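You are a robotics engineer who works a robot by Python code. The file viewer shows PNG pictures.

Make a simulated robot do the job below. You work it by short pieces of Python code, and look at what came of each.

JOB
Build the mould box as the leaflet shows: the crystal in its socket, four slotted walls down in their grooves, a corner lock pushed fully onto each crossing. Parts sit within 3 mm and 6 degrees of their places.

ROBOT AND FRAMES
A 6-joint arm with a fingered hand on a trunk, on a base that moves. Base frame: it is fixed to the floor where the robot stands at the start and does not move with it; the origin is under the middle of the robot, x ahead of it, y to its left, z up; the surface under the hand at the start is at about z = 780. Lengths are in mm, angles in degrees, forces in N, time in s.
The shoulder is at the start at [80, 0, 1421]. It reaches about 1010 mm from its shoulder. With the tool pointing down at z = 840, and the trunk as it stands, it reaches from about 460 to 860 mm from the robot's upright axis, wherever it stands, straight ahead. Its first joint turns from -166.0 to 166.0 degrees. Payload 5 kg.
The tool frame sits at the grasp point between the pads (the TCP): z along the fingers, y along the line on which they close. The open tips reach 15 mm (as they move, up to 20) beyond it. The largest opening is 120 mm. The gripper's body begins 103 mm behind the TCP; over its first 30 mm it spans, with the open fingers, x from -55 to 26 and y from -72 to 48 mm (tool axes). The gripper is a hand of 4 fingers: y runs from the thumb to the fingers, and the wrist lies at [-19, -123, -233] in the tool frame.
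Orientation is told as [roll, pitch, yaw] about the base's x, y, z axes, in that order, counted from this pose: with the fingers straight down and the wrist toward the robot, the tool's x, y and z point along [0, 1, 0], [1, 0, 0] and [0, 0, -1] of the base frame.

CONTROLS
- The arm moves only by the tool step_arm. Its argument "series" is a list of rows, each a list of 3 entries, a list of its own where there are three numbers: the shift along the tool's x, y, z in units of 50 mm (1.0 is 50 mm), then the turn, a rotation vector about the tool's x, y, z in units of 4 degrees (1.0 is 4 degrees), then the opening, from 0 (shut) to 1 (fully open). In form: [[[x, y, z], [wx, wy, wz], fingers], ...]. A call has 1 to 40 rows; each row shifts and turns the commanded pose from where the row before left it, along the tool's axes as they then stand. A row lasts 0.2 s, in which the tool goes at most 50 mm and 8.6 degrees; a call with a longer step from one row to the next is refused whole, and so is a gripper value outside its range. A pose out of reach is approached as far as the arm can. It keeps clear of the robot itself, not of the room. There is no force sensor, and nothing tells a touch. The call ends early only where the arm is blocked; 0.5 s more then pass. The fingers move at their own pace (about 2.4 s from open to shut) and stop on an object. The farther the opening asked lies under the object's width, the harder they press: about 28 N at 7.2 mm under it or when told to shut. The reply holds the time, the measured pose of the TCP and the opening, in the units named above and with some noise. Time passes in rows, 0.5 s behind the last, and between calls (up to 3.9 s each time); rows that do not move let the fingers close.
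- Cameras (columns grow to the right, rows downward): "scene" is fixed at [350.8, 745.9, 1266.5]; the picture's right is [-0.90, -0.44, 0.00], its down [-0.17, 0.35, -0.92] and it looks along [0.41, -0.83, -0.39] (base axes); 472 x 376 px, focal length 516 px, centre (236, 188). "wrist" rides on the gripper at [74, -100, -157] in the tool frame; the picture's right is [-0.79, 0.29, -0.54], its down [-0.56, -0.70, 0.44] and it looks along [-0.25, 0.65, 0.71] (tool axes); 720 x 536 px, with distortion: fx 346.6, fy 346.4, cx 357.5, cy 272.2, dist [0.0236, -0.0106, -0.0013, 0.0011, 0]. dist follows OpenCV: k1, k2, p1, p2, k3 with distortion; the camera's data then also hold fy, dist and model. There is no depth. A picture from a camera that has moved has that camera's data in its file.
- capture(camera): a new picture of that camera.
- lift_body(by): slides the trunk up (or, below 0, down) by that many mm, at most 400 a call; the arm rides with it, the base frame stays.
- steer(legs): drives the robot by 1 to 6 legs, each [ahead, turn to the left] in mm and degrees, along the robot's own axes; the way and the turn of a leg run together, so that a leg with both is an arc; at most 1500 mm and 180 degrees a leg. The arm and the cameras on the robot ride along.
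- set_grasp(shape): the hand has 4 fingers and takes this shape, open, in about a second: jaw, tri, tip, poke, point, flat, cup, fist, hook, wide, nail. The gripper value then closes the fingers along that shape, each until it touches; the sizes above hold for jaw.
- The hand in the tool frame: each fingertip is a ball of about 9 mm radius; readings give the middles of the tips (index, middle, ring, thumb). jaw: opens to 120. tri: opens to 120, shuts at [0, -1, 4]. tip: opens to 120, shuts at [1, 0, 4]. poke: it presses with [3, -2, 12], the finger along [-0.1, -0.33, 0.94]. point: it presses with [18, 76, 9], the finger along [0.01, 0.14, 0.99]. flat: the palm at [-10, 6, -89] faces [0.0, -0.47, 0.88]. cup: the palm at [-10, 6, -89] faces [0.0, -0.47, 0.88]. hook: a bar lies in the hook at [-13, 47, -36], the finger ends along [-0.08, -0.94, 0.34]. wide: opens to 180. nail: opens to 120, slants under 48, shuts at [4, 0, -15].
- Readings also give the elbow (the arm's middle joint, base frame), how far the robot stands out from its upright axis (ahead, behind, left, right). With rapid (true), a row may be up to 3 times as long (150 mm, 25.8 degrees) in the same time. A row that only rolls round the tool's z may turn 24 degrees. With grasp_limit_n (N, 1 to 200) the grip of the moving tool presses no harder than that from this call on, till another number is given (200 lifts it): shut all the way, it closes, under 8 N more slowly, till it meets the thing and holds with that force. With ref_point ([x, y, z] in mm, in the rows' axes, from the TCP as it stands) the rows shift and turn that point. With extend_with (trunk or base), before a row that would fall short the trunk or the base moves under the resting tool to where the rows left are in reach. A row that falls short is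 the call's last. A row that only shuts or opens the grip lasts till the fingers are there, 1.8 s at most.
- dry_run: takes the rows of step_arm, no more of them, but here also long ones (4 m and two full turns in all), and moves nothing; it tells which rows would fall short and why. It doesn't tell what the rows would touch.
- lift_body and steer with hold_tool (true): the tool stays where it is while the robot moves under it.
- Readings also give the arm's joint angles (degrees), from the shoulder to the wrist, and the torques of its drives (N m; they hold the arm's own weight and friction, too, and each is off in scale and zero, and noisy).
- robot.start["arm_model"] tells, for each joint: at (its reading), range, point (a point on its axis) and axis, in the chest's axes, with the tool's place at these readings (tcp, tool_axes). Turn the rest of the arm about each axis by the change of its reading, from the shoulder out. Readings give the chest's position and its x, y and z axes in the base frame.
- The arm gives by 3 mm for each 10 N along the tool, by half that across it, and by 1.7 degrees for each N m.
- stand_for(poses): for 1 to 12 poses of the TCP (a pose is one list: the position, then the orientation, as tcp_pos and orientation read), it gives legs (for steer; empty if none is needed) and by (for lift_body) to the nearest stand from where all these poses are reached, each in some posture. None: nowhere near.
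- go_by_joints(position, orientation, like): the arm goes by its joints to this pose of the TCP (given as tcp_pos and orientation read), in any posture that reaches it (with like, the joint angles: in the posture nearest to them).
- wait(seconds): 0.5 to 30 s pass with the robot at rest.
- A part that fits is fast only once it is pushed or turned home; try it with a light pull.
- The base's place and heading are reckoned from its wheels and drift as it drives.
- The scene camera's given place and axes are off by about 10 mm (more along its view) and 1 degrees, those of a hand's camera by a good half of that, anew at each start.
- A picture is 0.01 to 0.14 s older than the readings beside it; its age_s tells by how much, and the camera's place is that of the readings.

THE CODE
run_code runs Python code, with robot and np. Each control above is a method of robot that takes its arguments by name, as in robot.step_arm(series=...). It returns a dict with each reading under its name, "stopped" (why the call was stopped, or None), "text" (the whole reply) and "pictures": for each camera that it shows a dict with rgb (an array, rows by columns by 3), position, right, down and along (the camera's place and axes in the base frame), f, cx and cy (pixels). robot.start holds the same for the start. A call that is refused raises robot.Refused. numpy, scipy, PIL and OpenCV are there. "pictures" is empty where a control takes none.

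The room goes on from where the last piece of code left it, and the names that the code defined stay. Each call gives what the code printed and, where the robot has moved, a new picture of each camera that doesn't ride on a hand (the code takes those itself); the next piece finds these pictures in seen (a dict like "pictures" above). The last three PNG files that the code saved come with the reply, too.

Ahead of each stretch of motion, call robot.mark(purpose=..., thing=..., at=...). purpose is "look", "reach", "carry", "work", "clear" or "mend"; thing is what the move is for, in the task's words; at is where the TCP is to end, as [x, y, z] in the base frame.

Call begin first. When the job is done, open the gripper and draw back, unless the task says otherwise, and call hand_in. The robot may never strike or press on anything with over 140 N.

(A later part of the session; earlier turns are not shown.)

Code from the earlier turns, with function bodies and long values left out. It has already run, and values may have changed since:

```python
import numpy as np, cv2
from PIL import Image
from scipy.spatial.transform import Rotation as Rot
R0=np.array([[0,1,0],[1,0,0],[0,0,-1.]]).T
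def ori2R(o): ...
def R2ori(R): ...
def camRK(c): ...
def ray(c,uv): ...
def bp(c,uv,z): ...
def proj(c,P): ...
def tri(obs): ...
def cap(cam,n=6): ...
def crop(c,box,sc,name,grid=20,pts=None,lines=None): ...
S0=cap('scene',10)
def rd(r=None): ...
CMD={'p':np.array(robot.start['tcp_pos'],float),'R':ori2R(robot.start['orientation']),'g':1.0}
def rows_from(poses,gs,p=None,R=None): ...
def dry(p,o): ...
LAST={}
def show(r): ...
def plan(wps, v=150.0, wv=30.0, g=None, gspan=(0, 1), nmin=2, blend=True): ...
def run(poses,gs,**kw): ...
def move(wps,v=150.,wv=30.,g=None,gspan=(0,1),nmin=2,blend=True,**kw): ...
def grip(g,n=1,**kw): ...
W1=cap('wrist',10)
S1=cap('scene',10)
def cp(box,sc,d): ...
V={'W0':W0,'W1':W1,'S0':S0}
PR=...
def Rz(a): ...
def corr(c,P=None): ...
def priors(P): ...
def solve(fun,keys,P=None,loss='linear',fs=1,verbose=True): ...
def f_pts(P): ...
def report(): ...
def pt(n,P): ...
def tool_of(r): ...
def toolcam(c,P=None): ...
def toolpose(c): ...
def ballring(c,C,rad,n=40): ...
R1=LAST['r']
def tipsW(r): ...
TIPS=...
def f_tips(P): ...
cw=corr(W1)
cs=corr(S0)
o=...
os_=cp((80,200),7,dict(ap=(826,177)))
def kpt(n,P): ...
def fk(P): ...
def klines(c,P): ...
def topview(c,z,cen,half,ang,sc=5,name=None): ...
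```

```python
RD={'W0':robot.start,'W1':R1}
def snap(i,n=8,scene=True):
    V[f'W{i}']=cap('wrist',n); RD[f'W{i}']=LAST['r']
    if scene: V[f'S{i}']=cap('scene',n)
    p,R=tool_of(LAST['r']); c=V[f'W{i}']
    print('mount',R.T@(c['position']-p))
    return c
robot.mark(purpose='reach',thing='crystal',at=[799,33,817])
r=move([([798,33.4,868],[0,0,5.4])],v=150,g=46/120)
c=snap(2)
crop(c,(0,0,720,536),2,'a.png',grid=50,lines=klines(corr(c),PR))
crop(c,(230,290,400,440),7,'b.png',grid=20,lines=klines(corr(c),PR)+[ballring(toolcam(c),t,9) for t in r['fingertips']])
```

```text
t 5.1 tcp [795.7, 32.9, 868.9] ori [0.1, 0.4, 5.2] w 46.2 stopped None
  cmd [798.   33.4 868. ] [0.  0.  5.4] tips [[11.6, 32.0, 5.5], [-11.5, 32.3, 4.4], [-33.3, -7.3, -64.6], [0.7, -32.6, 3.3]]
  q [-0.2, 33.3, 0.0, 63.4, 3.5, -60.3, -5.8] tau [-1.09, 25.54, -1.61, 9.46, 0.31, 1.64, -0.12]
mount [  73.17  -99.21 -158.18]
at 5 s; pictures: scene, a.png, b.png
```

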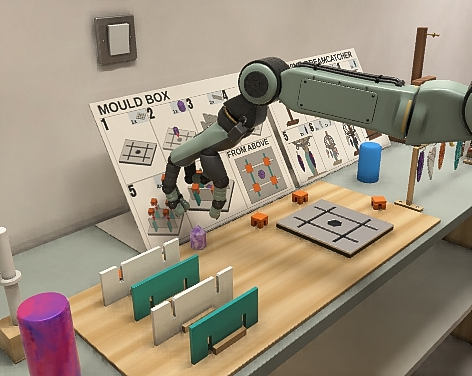

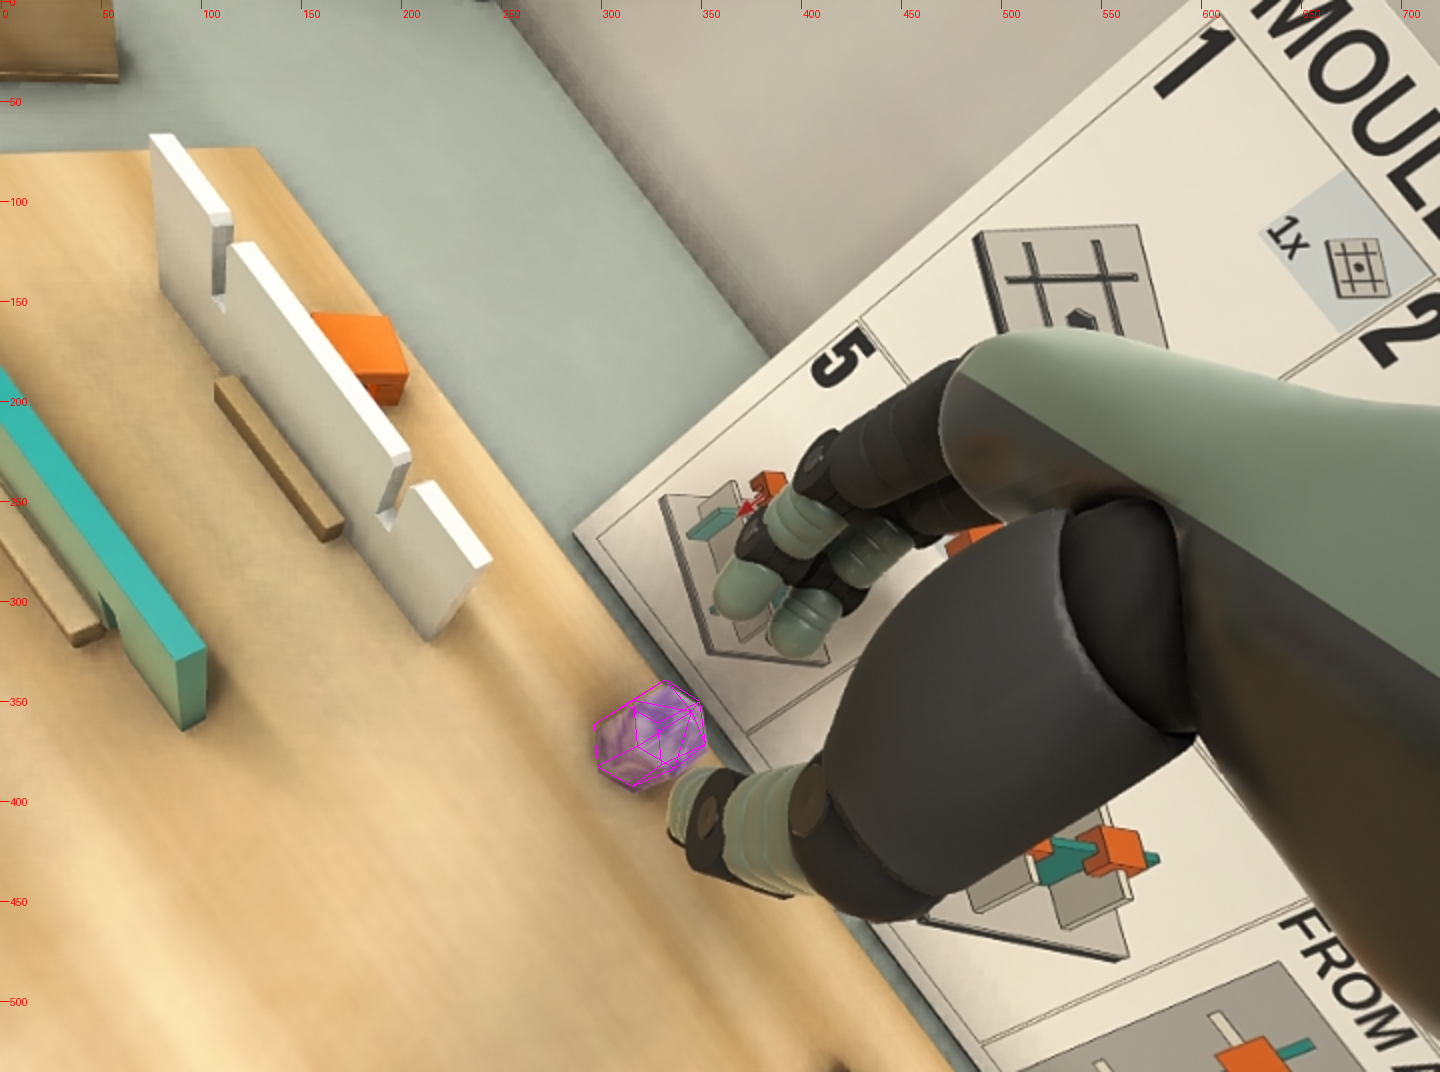

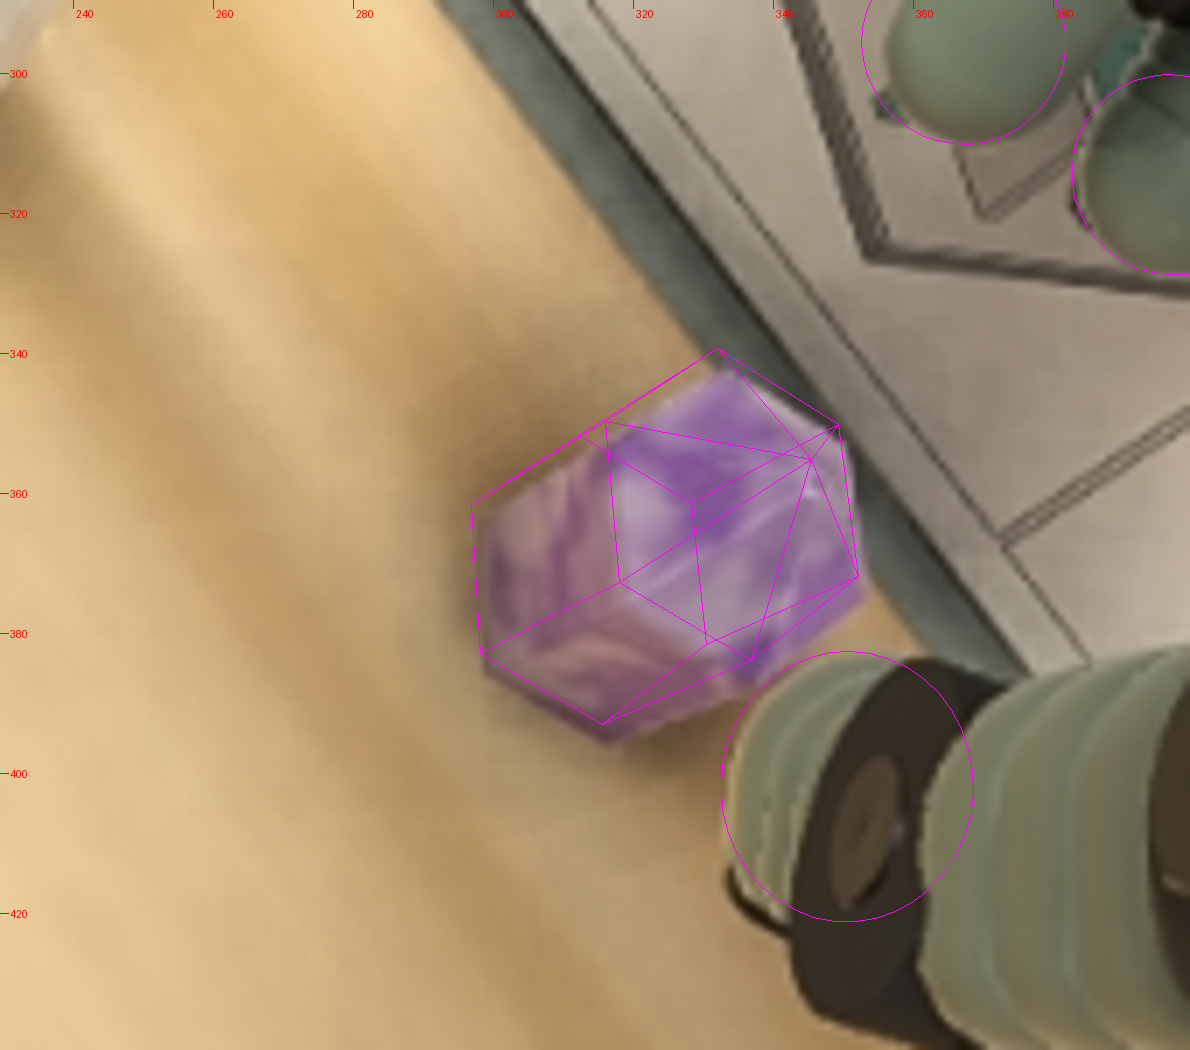

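```python
from scipy.ndimage import map_coordinates, gaussian_filter1d
from matplotlib.path import Path as MPath
```

```text
Traceback (most recent call last):
  File "code15", line 3, in <module>
    from matplotlib.path import Path as MPath
ModuleNotFoundError: No module named 'matplotlib'
at 5 s; pictures: none, as the robot has not moved
```

```python
from scipy.ndimage import map_coordinates, gaussian_filter1d
MT=np.array([73.19,-99.27,-158.12])
X_,Y_,Z_=np.eye(3)
def Rpose(P,n): return Rz(P[n+'a'])@Rot.from_euler('xy',[P.get(n+'rx',0),P.get(n+'ry',0)],degrees=True).as_matrix()
def wall_geom(P,white):
    L=P['Lw'] if white else P['Lt']; g=P['gu'] if white else P['gv']; H=P['H']; T=P['T']; sw=P['sw']; sd=P['sd']
    E=[]; c=4.
    full=[(-L/2,L/2)]; parts=[(-L/2,-g/2-sw/2-c),(-g/2+sw/2+c,g/2-sw/2-c),(g/2+sw/2+c,L/2)]
    for sx in (-1,1):
        x=sx*T/2
        for a,b in (parts if white else full): E.append(((x,a,H),(x,b,H),sx*X_,Z_))
        for a,b in (full if white else parts): E.append(((x,a,0),(x,b,0),sx*X_,-Z_))
        for sy in (-1,1):
            E.append(((x,sy*L/2,0),(x,sy*L/2,H),sx*X_,sy*Y_))
            for ss in (-1,1):
                y=sy*g/2+ss*sw/2
                E.append(((x,y,H-sd if white else c),(x,y,H-c if white else sd),sx*X_,sx*X_))
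    for sy in (-1,1):
        E.append(((-T/2,sy*L/2,H),(T/2,sy*L/2,H),sy*Y_,Z_))
    return E,[((-T/2,-L/2,0),(T/2,L/2,H))]
def box_edges(a,b,z0,z1,bottom=True):
    E=[]
    for s in (-1,1):
        E+=[((s*a,-b,z1),(s*a,b,z1),s*X_,Z_),((-a,s*b,z1),(a,s*b,z1),s*Y_,Z_)]
        if bottom:
            E+=[((s*a,-b,z0),(s*a,b,z0),s*X_,-Z_),((-a,s*b,z0),(a,s*b,z0),s*Y_,-Z_)]
            for t in (-1,1): E.append(((s*a,t*b,z0),(s*a,t*b,z1),s*X_,t*Y_))
    return E
def crystal_geom(P):
    E=[];r=P['kr'];h=P['kh'];H=P['kH'];ap=r*np.cos(np.pi/6)
    v=lambda i,z:(r*np.cos(i*np.pi/3),r*np.sin(i*np.pi/3),z)
    n=lambda i:np.array([np.cos((i+.5)*np.pi/3),np.sin((i+.5)*np.pi/3),0])
    m=lambda i:(n(i)*(H-h)+Z_*ap)/np.hypot(H-h,ap)
    for i in range(6):
        E+=[(v(i,0),v(i+1,0),n(i),-Z_,'sil'),(v(i,0),v(i,h),n(i-1),n(i),'sil'),(v(i,h),v(i+1,h),n(i),m(i),'sil'),(v(i,h),(0,0,H),m(i-1),m(i),'sil')]
    return E,[((-ap*.8,-ap*.8,0),(ap*.8,ap*.8,h))]
def plate_geom(P):
    E=box_edges(P['pu']/2,P['pv']/2,0,0,False); w=P['gw']/2; a=P['gu']/2; b=P['gv']/2; la=P['glu']/2; lb=P['glv']/2
    # only the groove edges whose side wall faces away from the camera ('hid')
    for s in (-1,1):
        for t in (-1,1):
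            for p,q in [(-la,-a-w),(-a+w,a-w),(a+w,la)]: E.append(((p,s*b+t*w,0),(q,s*b+t*w,0),Z_,-t*Y_,'sil'))
            for p,q in [(-lb,-b-w),(-b+w,b-w),(b+w,lb)]: E.append(((s*a+t*w,p,0),(s*a+t*w,q,0),Z_,-t*X_,'sil'))
            E.append(((t*la,s*b-w,0),(t*la,s*b+w,0),Z_,-t*X_,'sil')); E.append(((s*a-w,t*lb,0),(s*a+w,t*lb,0),Z_,-t*Y_,'sil'))
    r=P['hr']
    for i in range(6):
        E.append(((r*np.cos(i*np.pi/3),r*np.sin(i*np.pi/3),0),(r*np.cos((i+1)*np.pi/3),r*np.sin((i+1)*np.pi/3),0),Z_,-np.array([np.cos((i+.5)*np.pi/3),np.sin((i+.5)*np.pi/3),0]),'sil'))
    return E,[((-P['pu']/2,-P['pv']/2,-P['ph']),(P['pu']/2,P['pv']/2,0))]
def lock_geom(P):
    a=P['lw']/2;H=P['lh'];E=box_edges(a,a,0,H,False)
    for s in (-1,1):
        for t in (-1,1): E.append(((s*a,t*a,3),(s*a,t*a,H),s*X_,t*Y_,'sil'))
    return E,[((-a,-a,0),(a,a,H))]
def obj(n,P):
    # n: first letter gives the kind; the rest tells the state (e.g. A, Ah, Ap)
    k=n[0]
    if k in 'ABCD': G=wall_geom(P,k in 'AC'); z=P.get(n+'z',P['z0'])
    elif k=='k': G=crystal_geom(P); z=P.get(n+'z',P['z0'])
    elif k=='p': G=plate_geom(P); z=P['z0']+P['ph']
    elif k=='b': G=(box_edges(P['bu']/2,P['bv']/2,0,0,False),[]); z=P['z0']
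    elif k in 'EFGJ': G=lock_geom(P); z=P.get(n+'z',P['z0'])
    return G[0],G[1],Rpose(P,n),np.array([P[n+'x'],P[n+'y'],z])
HELD={}   # view -> set of object names whose pose is given in the hand's frame (tool frame turned to stand upright)
def objw(n,P,v):
    E,B,R,t=obj(n,P)
    if n in HELD.get(v,()):
        p,Rt=toolpose(V['W'+v[1:]]); M=Rt@R0.T
        dv=vdelta('W'+v[1:],P)
        R=dv[0]@M@R; t=p+dv[1]+dv[0]@M@t
    return E,B,R,t
def vdelta(v,P):
    if v+'_0' not in P: return np.eye(3),np.zeros(3)
    return Rot.from_rotvec([P[f'{v}_{k}'] for k in (3,4,5)],degrees=True).as_matrix(),np.array([P[f'{v}_{k}'] for k in range(3)])
def vcam(v,P=None):
    P=PR if P is None else P
    c=corr(V[v],P)
    if v+'_0' in P:
        dR,dt=vdelta(v,P); p,_=toolpose(V[v]); c['position']=p+dt+dR@(c['position']-p)
        for k in ('right','down','along'): c[k]=dR@c[k]
    return c
def raybox(o,X,lo,hi):
    d=X-o
    with np.errstate(divide='ignore',invalid='ignore'):
        t0=(np.array(lo)-o)/d;t1=(np.array(hi)-o)/d
    a=np.minimum(t0,t1).max(1);b=np.maximum(t0,t1).min(1)
    return (a<b)&(a<1-1.0/np.linalg.norm(d,axis=1))&(b>0)
def segdist(o,X,a,b):
    ts=np.linspace(0,1,12)[:,None]; Q=a+(b-a)*ts; d=X-o; D=np.linalg.norm(d,axis=1); d=d/D[:,None]
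    t=np.clip((Q-o)@d.T,0,D[None]); return np.linalg.norm((Q-o)[:,None]-t[...,None]*d[None],axis=2).min(0)
def handmask(v,c,X):
    r=RD['W'+v[1:]]; p,R=tool_of(r); o=R.T@(c['position']-p); Xt=(X-p)@R; T=np.array(r['fingertips']); m=np.zeros(len(X),bool)
    caps=[]
    for i in range(3):
        if T[i][2]>-20:
            k1=np.array([T[i][0],max(T[i][1]+10,30),-30.]); k2=np.array([T[i][0],max(T[i][1]*.5+25,42),-70.])
            caps+=[(T[i],k1,12.5),(k1,k2,16),(k2,np.array([T[i][0],10,-120.]),20)]
        else: caps+=[(T[i],np.array([-33,25,-60.]),16)]
    k1=np.array([0,T[3][1]*.8-17,-22.]); caps+=[(T[3],k1,12.5),(k1,np.array([-3,T[3][1]*.4-35,-55.]),16),(np.array([-3,T[3][1]*.4-35,-55.]),np.array([-10,-45,-110.]),23)]
    caps+=[(np.array([-15,10,-115.]),np.array([-19,-70,-185.]),42)]
    if v[0]=='S':
        e=R.T@(np.array(r['elbow'])-p); w=np.array([-19,-123,-233.])
        caps+=[(np.array([-19,-70,-185.]),w,70),(w,e,100),(MT,w,40)]
    for a,b,rad in caps: m|=segdist(o,Xt,a,b)<rad
    return m
VO={}  # view -> objects present
def measure(v,names,P=None,rng=2.5,step=3.,thr=5.,skip=None):
    P=PR if P is None else P
    c=vcam(v,P); img=V[v]['rgb'].astype(np.float32); Hh,Ww=img.shape[:2]; out=[]
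    occ=[objw(n,P,v)[1:]+(n,) for n in VO[v]]
    for n in names:
        E,B,R,t=objw(n,P,v); ol=R.T@(c['position']-t); ids=[];ss=[];Xs=[];Ds=[]
        for i,e in enumerate(E):
            a,b=np.array(e[0],float),np.array(e[1],float); d=ol-(a+b)/2; d/=np.linalg.norm(d); f1,f2=e[2]@d,e[3]@d
            if max(f1,f2)<.03: continue
            if len(e)>4 and min(f1,f2)>0.0: continue
            if ((R@a+t-c['position'])@c['along'])<30 or ((R@b+t-c['position'])@c['along'])<30: continue
            uv=proj(c,[R@a+t,R@b+t]); l=np.linalg.norm(uv[1]-uv[0])
            if l<4.5 or l>3000: continue
            k=max(1,int((l-4)/step)); s=(2+(np.arange(k)+.5)*(l-4)/k)/l
            ids+=[i]*k; ss+=list(s); Xs+=list((a+(b-a)*s[:,None])@R.T+t); Ds+=[R@(b-a)/np.linalg.norm(b-a)]*k
        if not ids: continue
        ids=np.array(ids);ss=np.array(ss);Xs=np.array(Xs);Ds=np.array(Ds)
        uv=proj(c,Xs); tg=proj(c,Xs+Ds*.5)-uv; tg/=np.linalg.norm(tg,axis=1)[:,None]; nm=np.c_[-tg[:,1],tg[:,0]]
        ok=(uv[:,0]>5)&(uv[:,0]<Ww-6)&(uv[:,1]>5)&(uv[:,1]<Hh-6)&~handmask(v,c,Xs)
        dirs=Xs-c['position']; ok&=(dirs@c['along'])/np.linalg.norm(dirs,axis=1)>.55
        for Bs,Rb,tb,nb in occ:
            if nb==n: continue
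            for lo,hi in Bs: ok&=~raybox(Rb.T@(c['position']-tb),(Xs-tb)@Rb,np.array(lo)-[.8,.8,0],np.array(hi)+[.8,.8,.3])
        if skip is not None: ok&=~skip(n,(Xs-t)@R)
        ids,ss,uv,tg,nm=ids[ok],ss[ok],uv[ok],tg[ok],nm[ok]
        if not len(ids): continue
        off=np.arange(-rng-1.5,rng+1.51,.25)
        G=uv[:,None,None]+off[None,:,None,None]*nm[:,None,None]+np.array([-1.2,-.4,.4,1.2])[None,None,:,None]*tg[:,None,None]
        G=G.reshape(len(uv),-1,2).astype(np.float32)
        pr=cv2.remap(img,G[...,0],G[...,1],cv2.INTER_CUBIC).reshape(len(uv),len(off),4,3).mean(2)
        g=np.linalg.norm(gaussian_filter1d(pr,1.5,axis=1,order=1),axis=2)*4
        ms=[];keep=[]
        for j in range(len(uv)):
            pk=[k for k in range(1,len(off)-1) if g[j,k]>=g[j,k-1] and g[j,k]>g[j,k+1] and abs(off[k])<=rng and g[j,k]>thr]
            if not pk: continue
            k=max(pk,key=lambda k:np.sqrt(g[j,k])*np.exp(-(off[k]/rng)**2*1.0))
            dk=.5*(g[j,k-1]-g[j,k+1])/(g[j,k-1]-2*g[j,k]+g[j,k+1])
            ms.append(uv[j]+nm[j]*(off[k]+dk*.25));keep.append(j)
        if keep: out.append((v,n,ids[keep],ss[keep],np.array(ms),nm[keep]))
    return out
def f_edges(P,M,sig=.5):
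    r=[];cc={};oc={}
    for v,n,ids,ss,ms,nm in M:
        if v not in cc: cc[v]=vcam(v,P)
        key=(n,v[1:] if n in HELD.get(v,()) else None)
        if key not in oc:
            E,B,R,t=objw(n,P,v); oc[key]=(np.array([e[0] for e in E],float)@R.T+t,np.array([e[1] for e in E],float)@R.T+t)
        A,Bb=oc[key]; X=A[ids]+(Bb[ids]-A[ids])*ss[:,None]
        r.append(((fproj(cc[v],X)-ms)*nm).sum(1)/sig)
    return np.concatenate(r)
def fproj(c,X):
    Q=(X-c['position'])@np.array([c['right'],c['down'],c['along']]).T; x=Q[:,0]/Q[:,2];y=Q[:,1]/Q[:,2]
    if 'dist' in c:
        k1,k2,p1,p2,_=c['dist'];r2=x*x+y*y;f=1+k1*r2+k2*r2*r2
        x,y=x*f+2*p1*x*y+p2*(r2+2*x*x),y*f+p1*(r2+2*y*y)+2*p2*x*y
    return np.c_[x*c['f']+c['cx'],y*c.get('fy',c['f'])+c['cy']]
def wire(v,names,P=None,allE=False):
    P=PR if P is None else P; c=vcam(v,P); L=[]
    for n in names:
        E,B,R,t=objw(n,P,v); ol=R.T@(c['position']-t)
        for e in E:
            a,b=np.array(e[0],float),np.array(e[1],float); d=ol-(a+b)/2
            if max(e[2]@d,e[3]@d)<0 and not allE: continue
            X=(a+(b-a)*np.linspace(0,1,8)[:,None])@R.T+t; d=X-c['position']; X=X[(d@c['along'])/np.linalg.norm(d,axis=1)>.55]
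            if len(X)>1: L.append(proj(c,X))
    return L
def mpts(M,v): 
    l=[m[4] for m in M if m[0]==v]; return np.concatenate(l) if l else []
PR.update(sw=6.5,sd=30,gw=7,glu=151,glv=126,hr=15.5)
for v in ['W0','W1','W2','S0']: VO[v]=list('ABCDkpb')
def addview(v):
    for k in range(6): PR.setdefault(f'{v}_{k}',0.)
for v in ['W0','W1','W2']: addview(v)
def vprior(P,vs): return np.array([P[f'{v}_{k}']/(.3 if k<3 else .06) for v in vs for k in range(6) if v[0]=='W'])
def vkeys(vs): return [f'{v}_{k}' for v in vs for k in range(6) if v[0]=='W']
CAL=[f'{c}{k}' for c in 'ws' for k in range(6)]
import time;t0=time.time()
vs=['W0','W1','W2','S0']
keys=CAL+['z0','H','T','Lw','Lt','sw','gu','gv','pu','pv','ph','gw','glu','glv','bu','bv','kr','kh','kH','tz']+[n+k for n in 'ABCDkpb' for k in 'xya']+vkeys(vs)
for rng in (5,2.5,1.5):
    M=[m for v in vs for m in measure(v,VO[v],rng=rng if v=='W2' else min(rng,1.5))]
    s=solve(lambda P:np.r_[f_edges(P,M,1.),f_tips(P),priors(P),vprior(P,vs)],keys,loss='soft_l1',fs=.5,verbose=rng==1.5)
print(time.time()-t0)
for m in M: r_=f_edges(PR,[m],1); print(m[0],m[1],len(r_),np.median(abs(r_)).round(2),end=' | ')
crop(V['W2'],(0,40,380,420),3.5,'a.png',grid=50,lines=wire('W2',VO['W2']),pts=mpts(M,'W2'))
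crop(V['S0'],(60,170,460,376),3.5,'b.png',grid=50,lines=wire('S0',VO['S0']))
```

```text
rms 0.45 2833 w0=-6.17(1.33) w1=1.28(1.03) w2=6.39(2.11) w3=0.09(0.09) w4=-0.50(0.09) w5=0.06(0.12) s0=-0.91(1.63) s1=-5.42(1.95) s2=-2.05(2.21) s3=-0.69(0.08) s4=-0.74(0.12) s5=0.73(0.09) z0=787.75(2.11) H=59.49(0.26) T=5.92(0.05) Lw=149.32(0.37) Lt=124.41(0.43) sw=6.71(0.21) gu=83.53(0.25) gv=65.97(0.38) pu=177.33(1.23) pv=150.07(0.74) ph=12.40(0.53) gw=5.90(0.68) glu=401.35(607.83) glv=1918.80(2820.46) bu=303.62(0.57) bv=694.99(1.82) kr=14.95(0.30) kh=31.68(1.05) kH=48.26(4.22) tz=-0.33(1.69) Ax=815.44(1.14) Ay=180.32(1.32) Aa=-18.35(0.14) Bx=753.86(1.11) By=200.74(1.29) Ba=-18.29(0.14) Cx=692.21(1.09) Cy=221.01(1.28) Ca=-18.28(0.16) Dx=630.66(1.09) Dy=241.45(1.30) Da=-18.17(0.24) kx=800.54(1.20) ky=30.81(1.39) ka=36.40(2.08) px=592.46(1.22) py=-143.49(1.68) pa=-18.43(0.13) bx=661.98(1.10) by=6.18(1.54) ba=-18.36(0.13) W0_0=0.01(0.30) W0_1=-0.03(0.30) W0_2=0.08(0.33) W0_3=-0.01(0.06) W0_4=0.01(0.06) W0_5=-0.02(0.07) W1_0=-0.28(0.65) W1_1=-0.16(0.42) W1_2=-0.16(0.41) W1_3=0.01(0.06) W1_4=-0.02(0.06) W1_5=-0.01(0.05) W2_0=0.34(0.70) W2_1=0.16(0.46) W2_2=0.21(0.44) W2_3=-0.01(0.06) W2_4=-0.00(0.05) W2_5=0.06(0.07)
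39.65572929382324
W0 A 60 0.29 | W0 B 66 0.2 | W0 C 65 0.21 | W0 D 50 0.12 | W0 p 94 0.5 | W0 b 105 0.12 | W1 A 210 0.12 | W1 B 178 0.1 | W1 C 104 0.15 | W1 D 4 0.81 | W1 k 23 0.24 | W1 p 62 0.2 | W1 b 139 0.07 | W2 A 270 0.12 | W2 B 167 0.12 | W2 k 34 0.13 | W2 p 7 0.27 | W2 b 130 0.06 | S0 A 79 0.12 | S0 B 87 0.12 | S0 C 89 0.13 | S0 D 103 0.16 | S0 k 11 0.17 | S0 p 417 0.42 | S0 b 222 0.12 |
at 5 s; pictures: a.png, b.png
```

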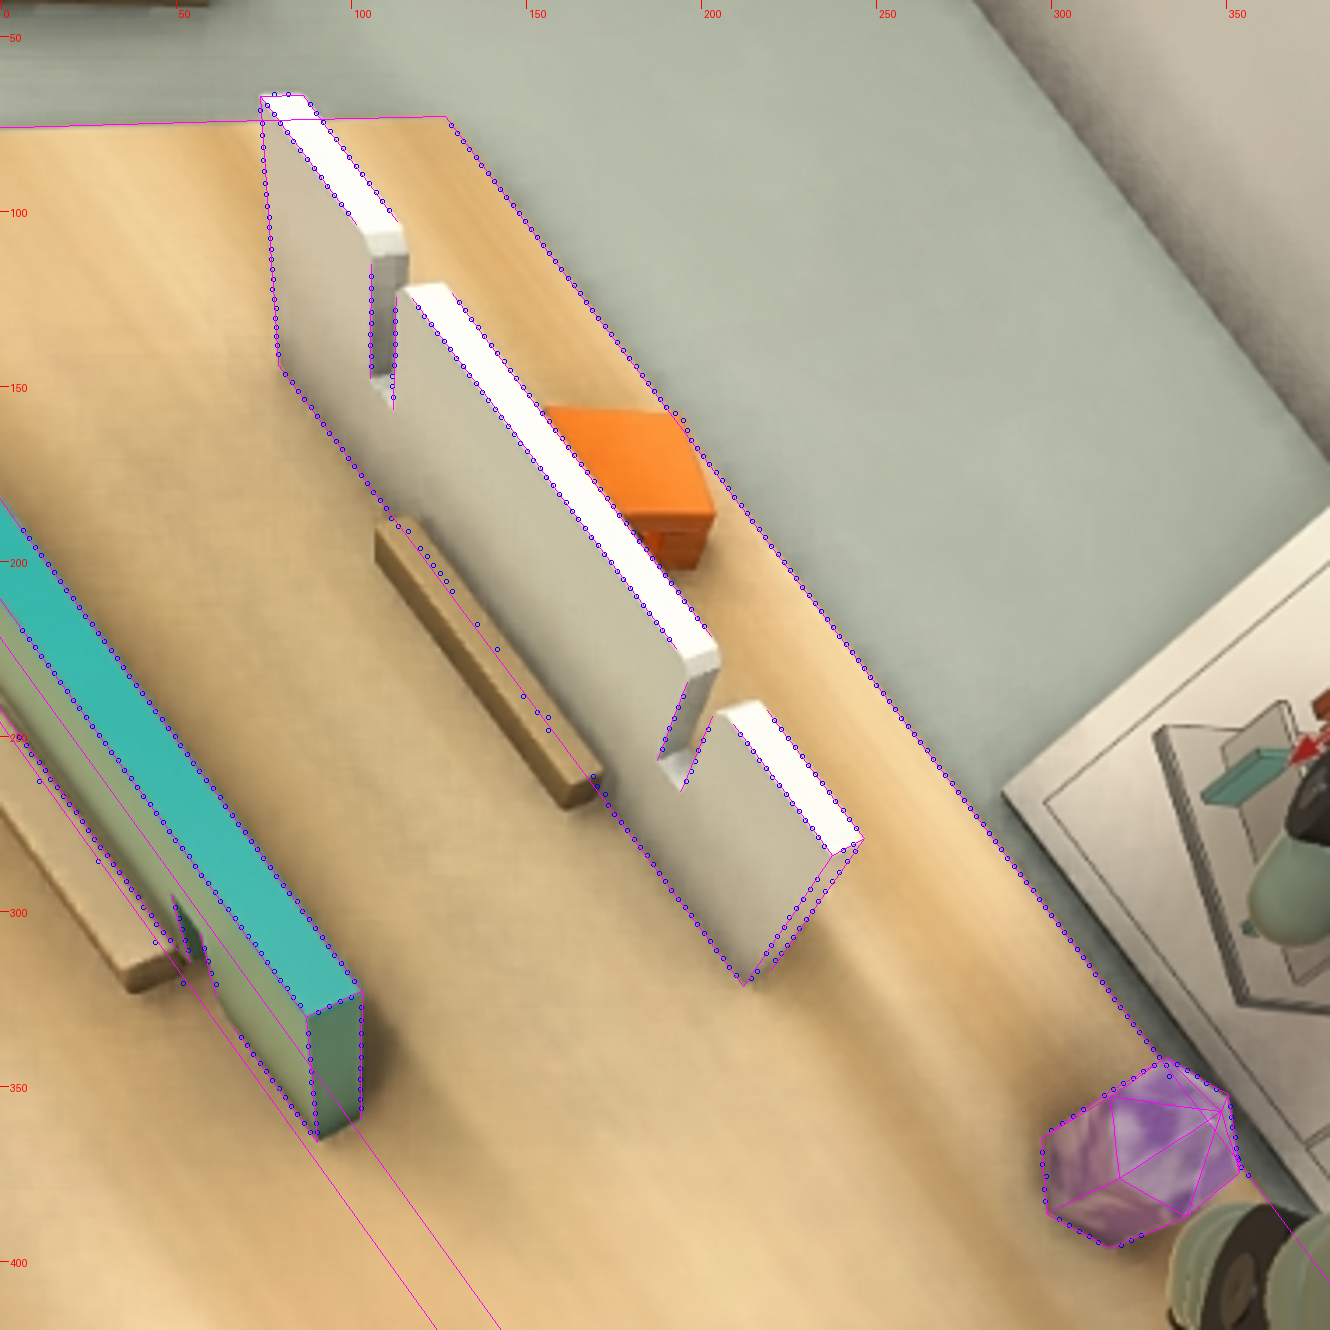

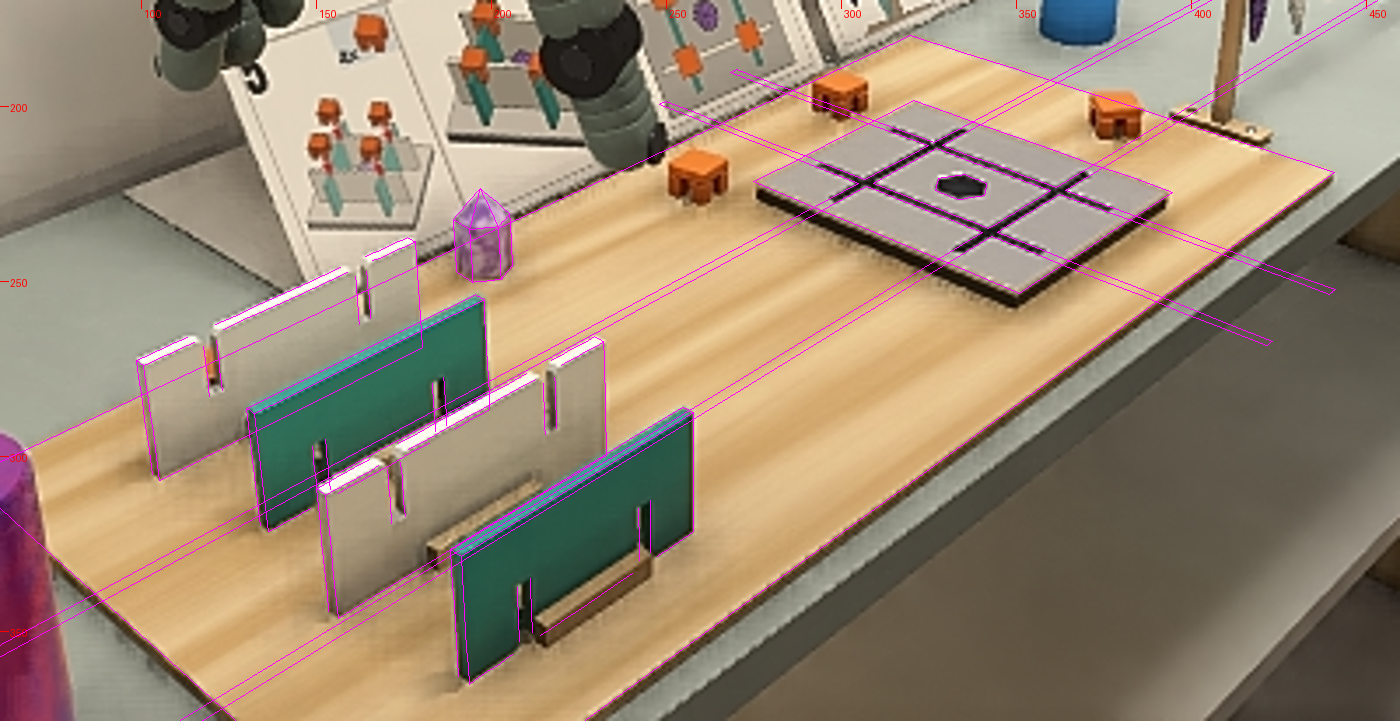

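```python
PR.update(glu=152,glv=127,pu=175,gw=7)
TIPS.append(('W2',RD['W2'],cp((230,290),7,{0:(982,48),1:(1178,177),3:(858,787)})))
keys=[k for k in keys if k not in('glu','glv')]
M=[m for v in vs for m in measure(v,VO[v],rng=1.5)]
s=solve(lambda P:np.r_[f_edges(P,M,1.),f_tips(P),priors(P),vprior(P,vs)],keys,loss='soft_l1',fs=.5)
tgt=np.array([PR['kx'],PR['ky'],PR['z0']+23+4.5]); yaw=PR['ka']-30
print(tgt,yaw,dry(tgt,[0,0,yaw]))
robot.mark(purpose='reach',thing='crystal',at=[float(x) for x in tgt])
r=move([(tgt+[0,0,22],[0,0,yaw]),(tgt,[0,0,yaw])],v=70)
c=snap(3); VO['W3']=VO['W2']
crop(c,(270,250,450,440),6,'a.png',grid=20,lines=wire('W3','k')+[ballring(toolcam(c),t,9) for t in r['fingertips']])
crop(V['S3'],(150,180,250,270),10,'b.png',grid=20)
```

```text
rms 0.35 2429 w0=-6.61(1.16) w1=1.08(1.04) w2=5.63(2.06) w3=0.11(0.10) w4=-0.50(0.09) w5=0.05(0.13) s0=-0.79(1.77) s1=-5.62(1.96) s2=-2.76(2.15) s3=-0.70(0.08) s4=-0.75(0.13) s5=0.71(0.10) z0=788.12(2.13) H=59.52(0.27) T=5.92(0.05) Lw=149.37(0.40) Lt=124.35(0.44) sw=6.72(0.21) gu=83.73(0.32) gv=66.05(0.39) pu=177.22(1.17) pv=150.52(0.83) ph=11.81(0.82) gw=6.46(0.75) bu=303.60(0.64) bv=695.05(1.99) kr=14.94(0.34) kh=31.74(1.12) kH=46.59(3.18) tz=-0.32(1.67) Ax=815.04(1.10) Ay=181.00(1.14) Aa=-18.35(0.16) Bx=753.41(1.05) By=201.38(1.12) Ba=-18.28(0.16) Cx=691.78(1.02) Cy=221.69(1.12) Ca=-18.27(0.18) Dx=630.19(1.01) Dy=242.21(1.16) Da=-18.26(0.24) kx=800.15(1.24) ky=31.41(1.23) ka=36.67(2.34) px=592.25(1.33) py=-143.60(1.77) pa=-18.41(0.40) bx=661.65(1.11) by=6.83(1.48) ba=-18.35(0.15) W0_0=0.01(0.30) W0_1=-0.03(0.30) W0_2=0.06(0.31) W0_3=-0.00(0.06) W0_4=0.01(0.06) W0_5=-0.02(0.07) W1_0=-0.53(0.84) W1_1=-0.24(0.52) W1_2=-0.17(0.45) W1_3=0.01(0.06) W1_4=-0.03(0.07) W1_5=-0.01(0.06) W2_0=0.39(0.87) W2_1=0.18(0.52) W2_2=0.30(0.53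) W2_3=-0.01(0.06) W2_4=0.00(0.05) W2_5=0.06(0.07)
[800.15  31.41 815.62] 6.670425649275316 every row is in reach
fingertips at the last pose, as now bent (base frame): [[831.0, 45.0, 812.0], [833.0, 23.0, 812.0], [796.0, -4.0, 882.0], [767.0, 26.0, 814.0]]
t 6.6 tcp [799.8, 31.0, 817.6] ori [-0.3, -0.2, 6.4] w 46.4 stopped None
  cmd [800.15  31.41 815.62] [0.   0.   6.67] tips [[11.6, 32.0, 5.5], [-11.5, 32.3, 4.4], [-33.3, -7.3, -64.6], [0.7, -32.6, 3.3]]
  q [0.2, 34.4, 0.0, 52.5, 5.0, -50.1, -8.6] tau [-0.5, 26.9, -2.04, 9.11, 0.39, 1.61, -0.23]
mount [  72.9   -98.75 -158.03]
at 7 s; pictures: scene, a.png, b.png
```

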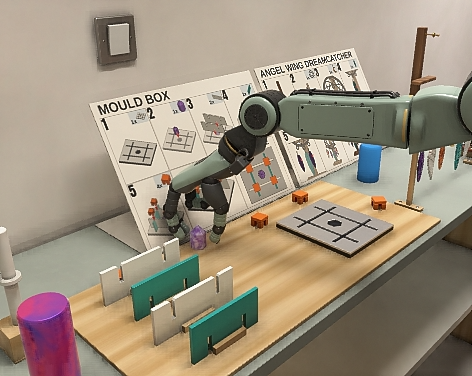

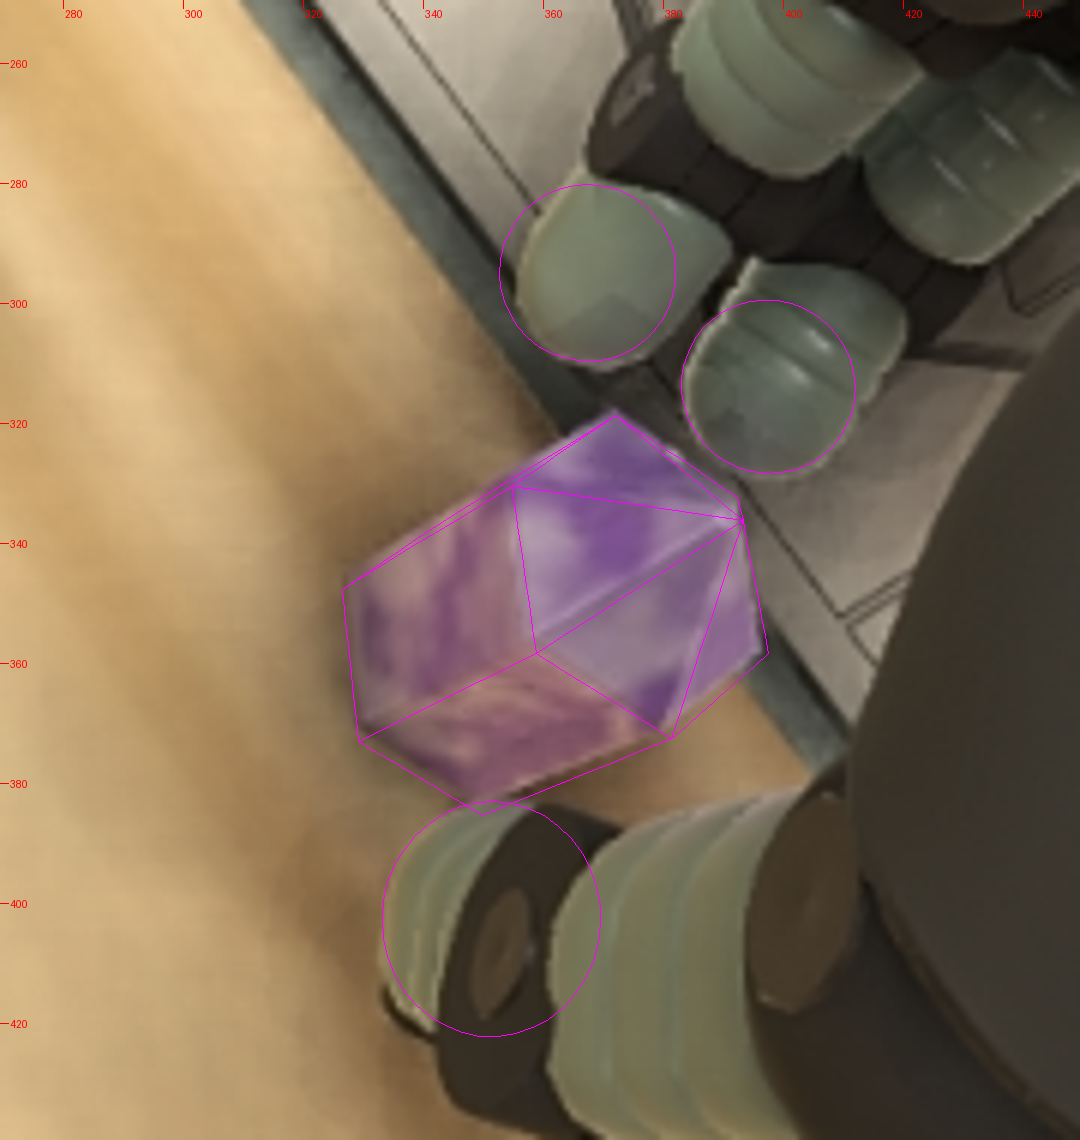

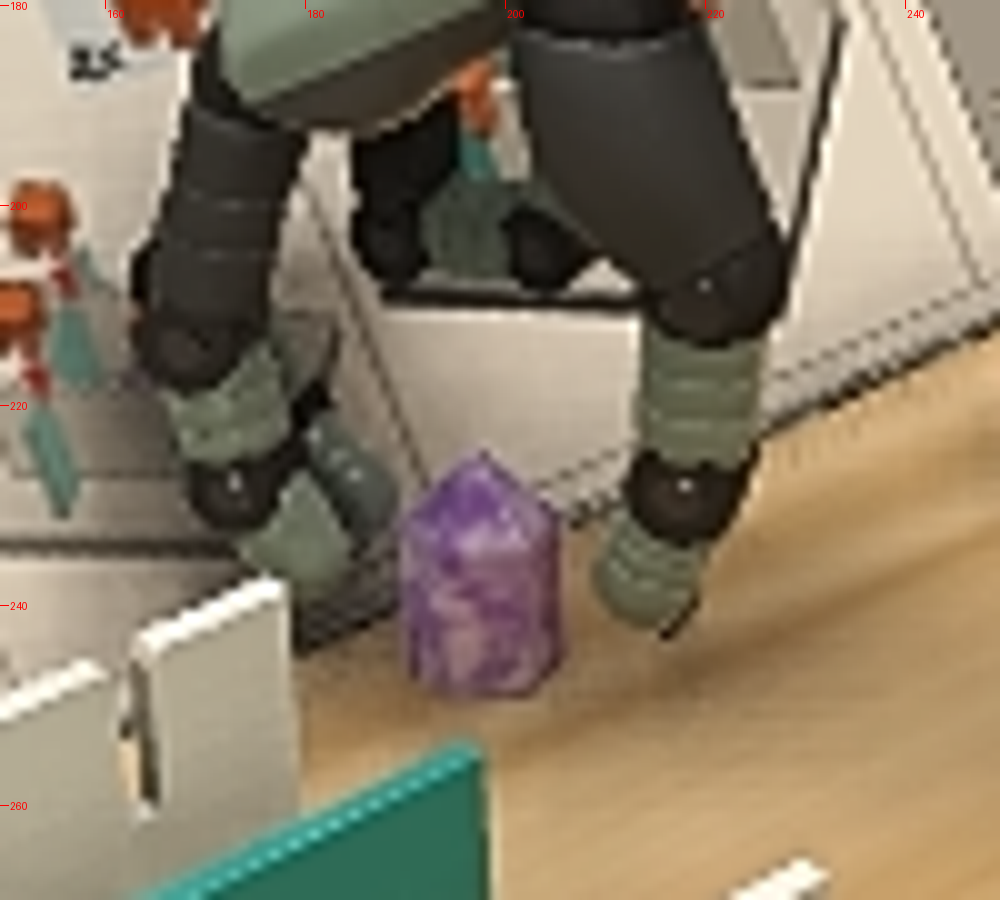

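```python
p=CMD['p']+[0,0,-2]
r=run([(p,CMD['R']),(p,CMD['R']),(p,CMD['R'])],[36/120,0,0],grasp_limit_n=14)
c=snap(4); VO['W4']=VO['W2']
crop(c,(270,250,450,440),6,'a.png',grid=20,lines=wire('W4','k')+[ballring(toolcam(c),t,9) for t in r['fingertips']])
```

```text
t 8.3 tcp [800.6, 30.0, 814.8] ori [-0.3, -0.2, 6.4] w 18.5 stopped None
  cmd [800.15  31.41 813.62] [0.   0.   6.67] tips [[11.5, 16.7, 5.4], [-10.7, 14.1, 4.9], [-33.2, -9.0, -69.2], [-0.1, -21.7, 4.2]]
  q [0.2, 34.5, 0.0, 52.0, 5.0, -49.6, -8.6] tau [-0.53, 26.26, -2.15, 9.74, 0.34, 1.72, -0.18]
mount [  73.53 -100.79 -158.44]
at 8 s; pictures: scene, a.png
```

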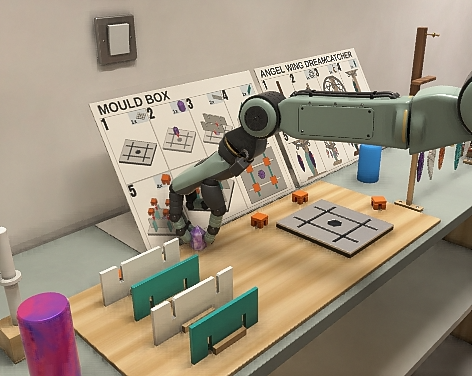

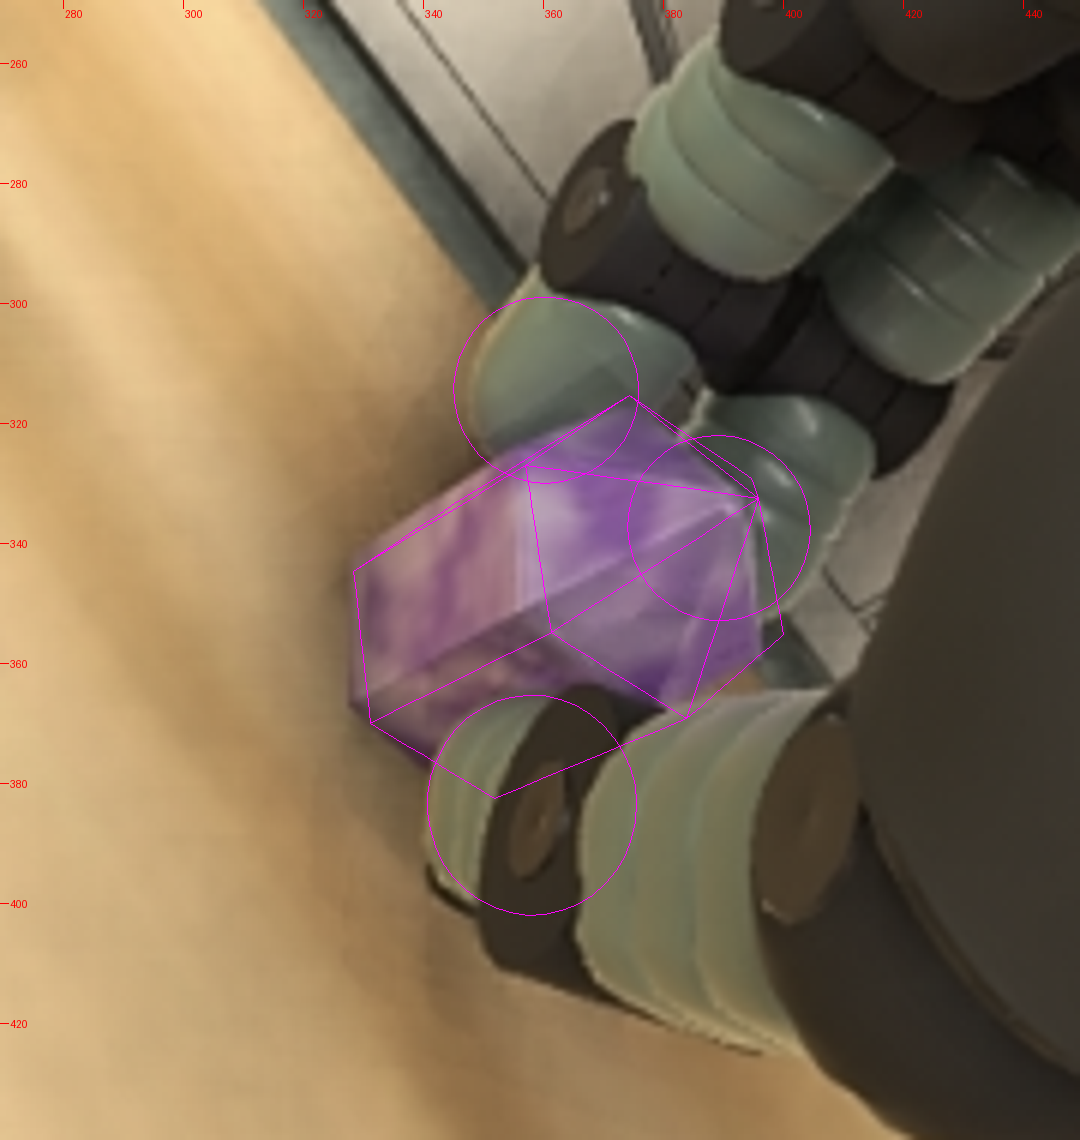

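```python
ps=[robot.capture(camera='wrist')['pictures']['wrist'] for i in range(4)]
print([p['position'] for p in ps],[p['right'] for p in ps])
robot.mark(purpose='carry',thing='crystal',at=[592,-144,823])
yaw=PR['pa']+30; p0=CMD['p']
r=move([(p0+[-2,0,30],[0,0,6.7]),(p0+[-45,-35,70],[0,0,8]),([615,-125,885],[0,0,yaw]),([592.3,-143.6,862],[0,0,yaw])],v=170)
c=snap(5); VO['W5']=list('ABCDpb')
crop(c,(0,0,720,536),2,'a.png',grid=50,lines=wire('W5',VO['W5']))
crop(c,(230,290,430,460),7,'b.png',grid=20)
```

```text
[array([691.6,  92.6, 972.5]), array([691.6,  92.6, 972.5]), array([691.6,  92.6, 972.5]), array([691.6,  92.6, 972.5])] [array([ 0.37, -0.75,  0.55]), array([ 0.37, -0.75,  0.55]), array([ 0.37, -0.75,  0.55]), array([ 0.37, -0.75,  0.55])]
t 11.0 tcp [591.8, -143.6, 862.2] ori [-0.1, 0.2, 11.7] w 16.2 stopped None
  cmd [ 592.3 -143.6  862. ] [ 0.    0.   11.59] tips [[11.8, 15.2, 5.4], [-10.9, 13.0, 4.5], [-32.9, -5.0, -77.9], [-0.1, -21.7, 4.2]]
  q [25.4, 9.1, 0.0, 99.3, 21.6, -78.2, -35.7] tau [-0.57, 16.79, -1.71, 9.12, 0.89, 1.22, -0.18]
mount [  72.79  -99.9  -157.08]
at 11 s; pictures: scene, a.png, b.png
```

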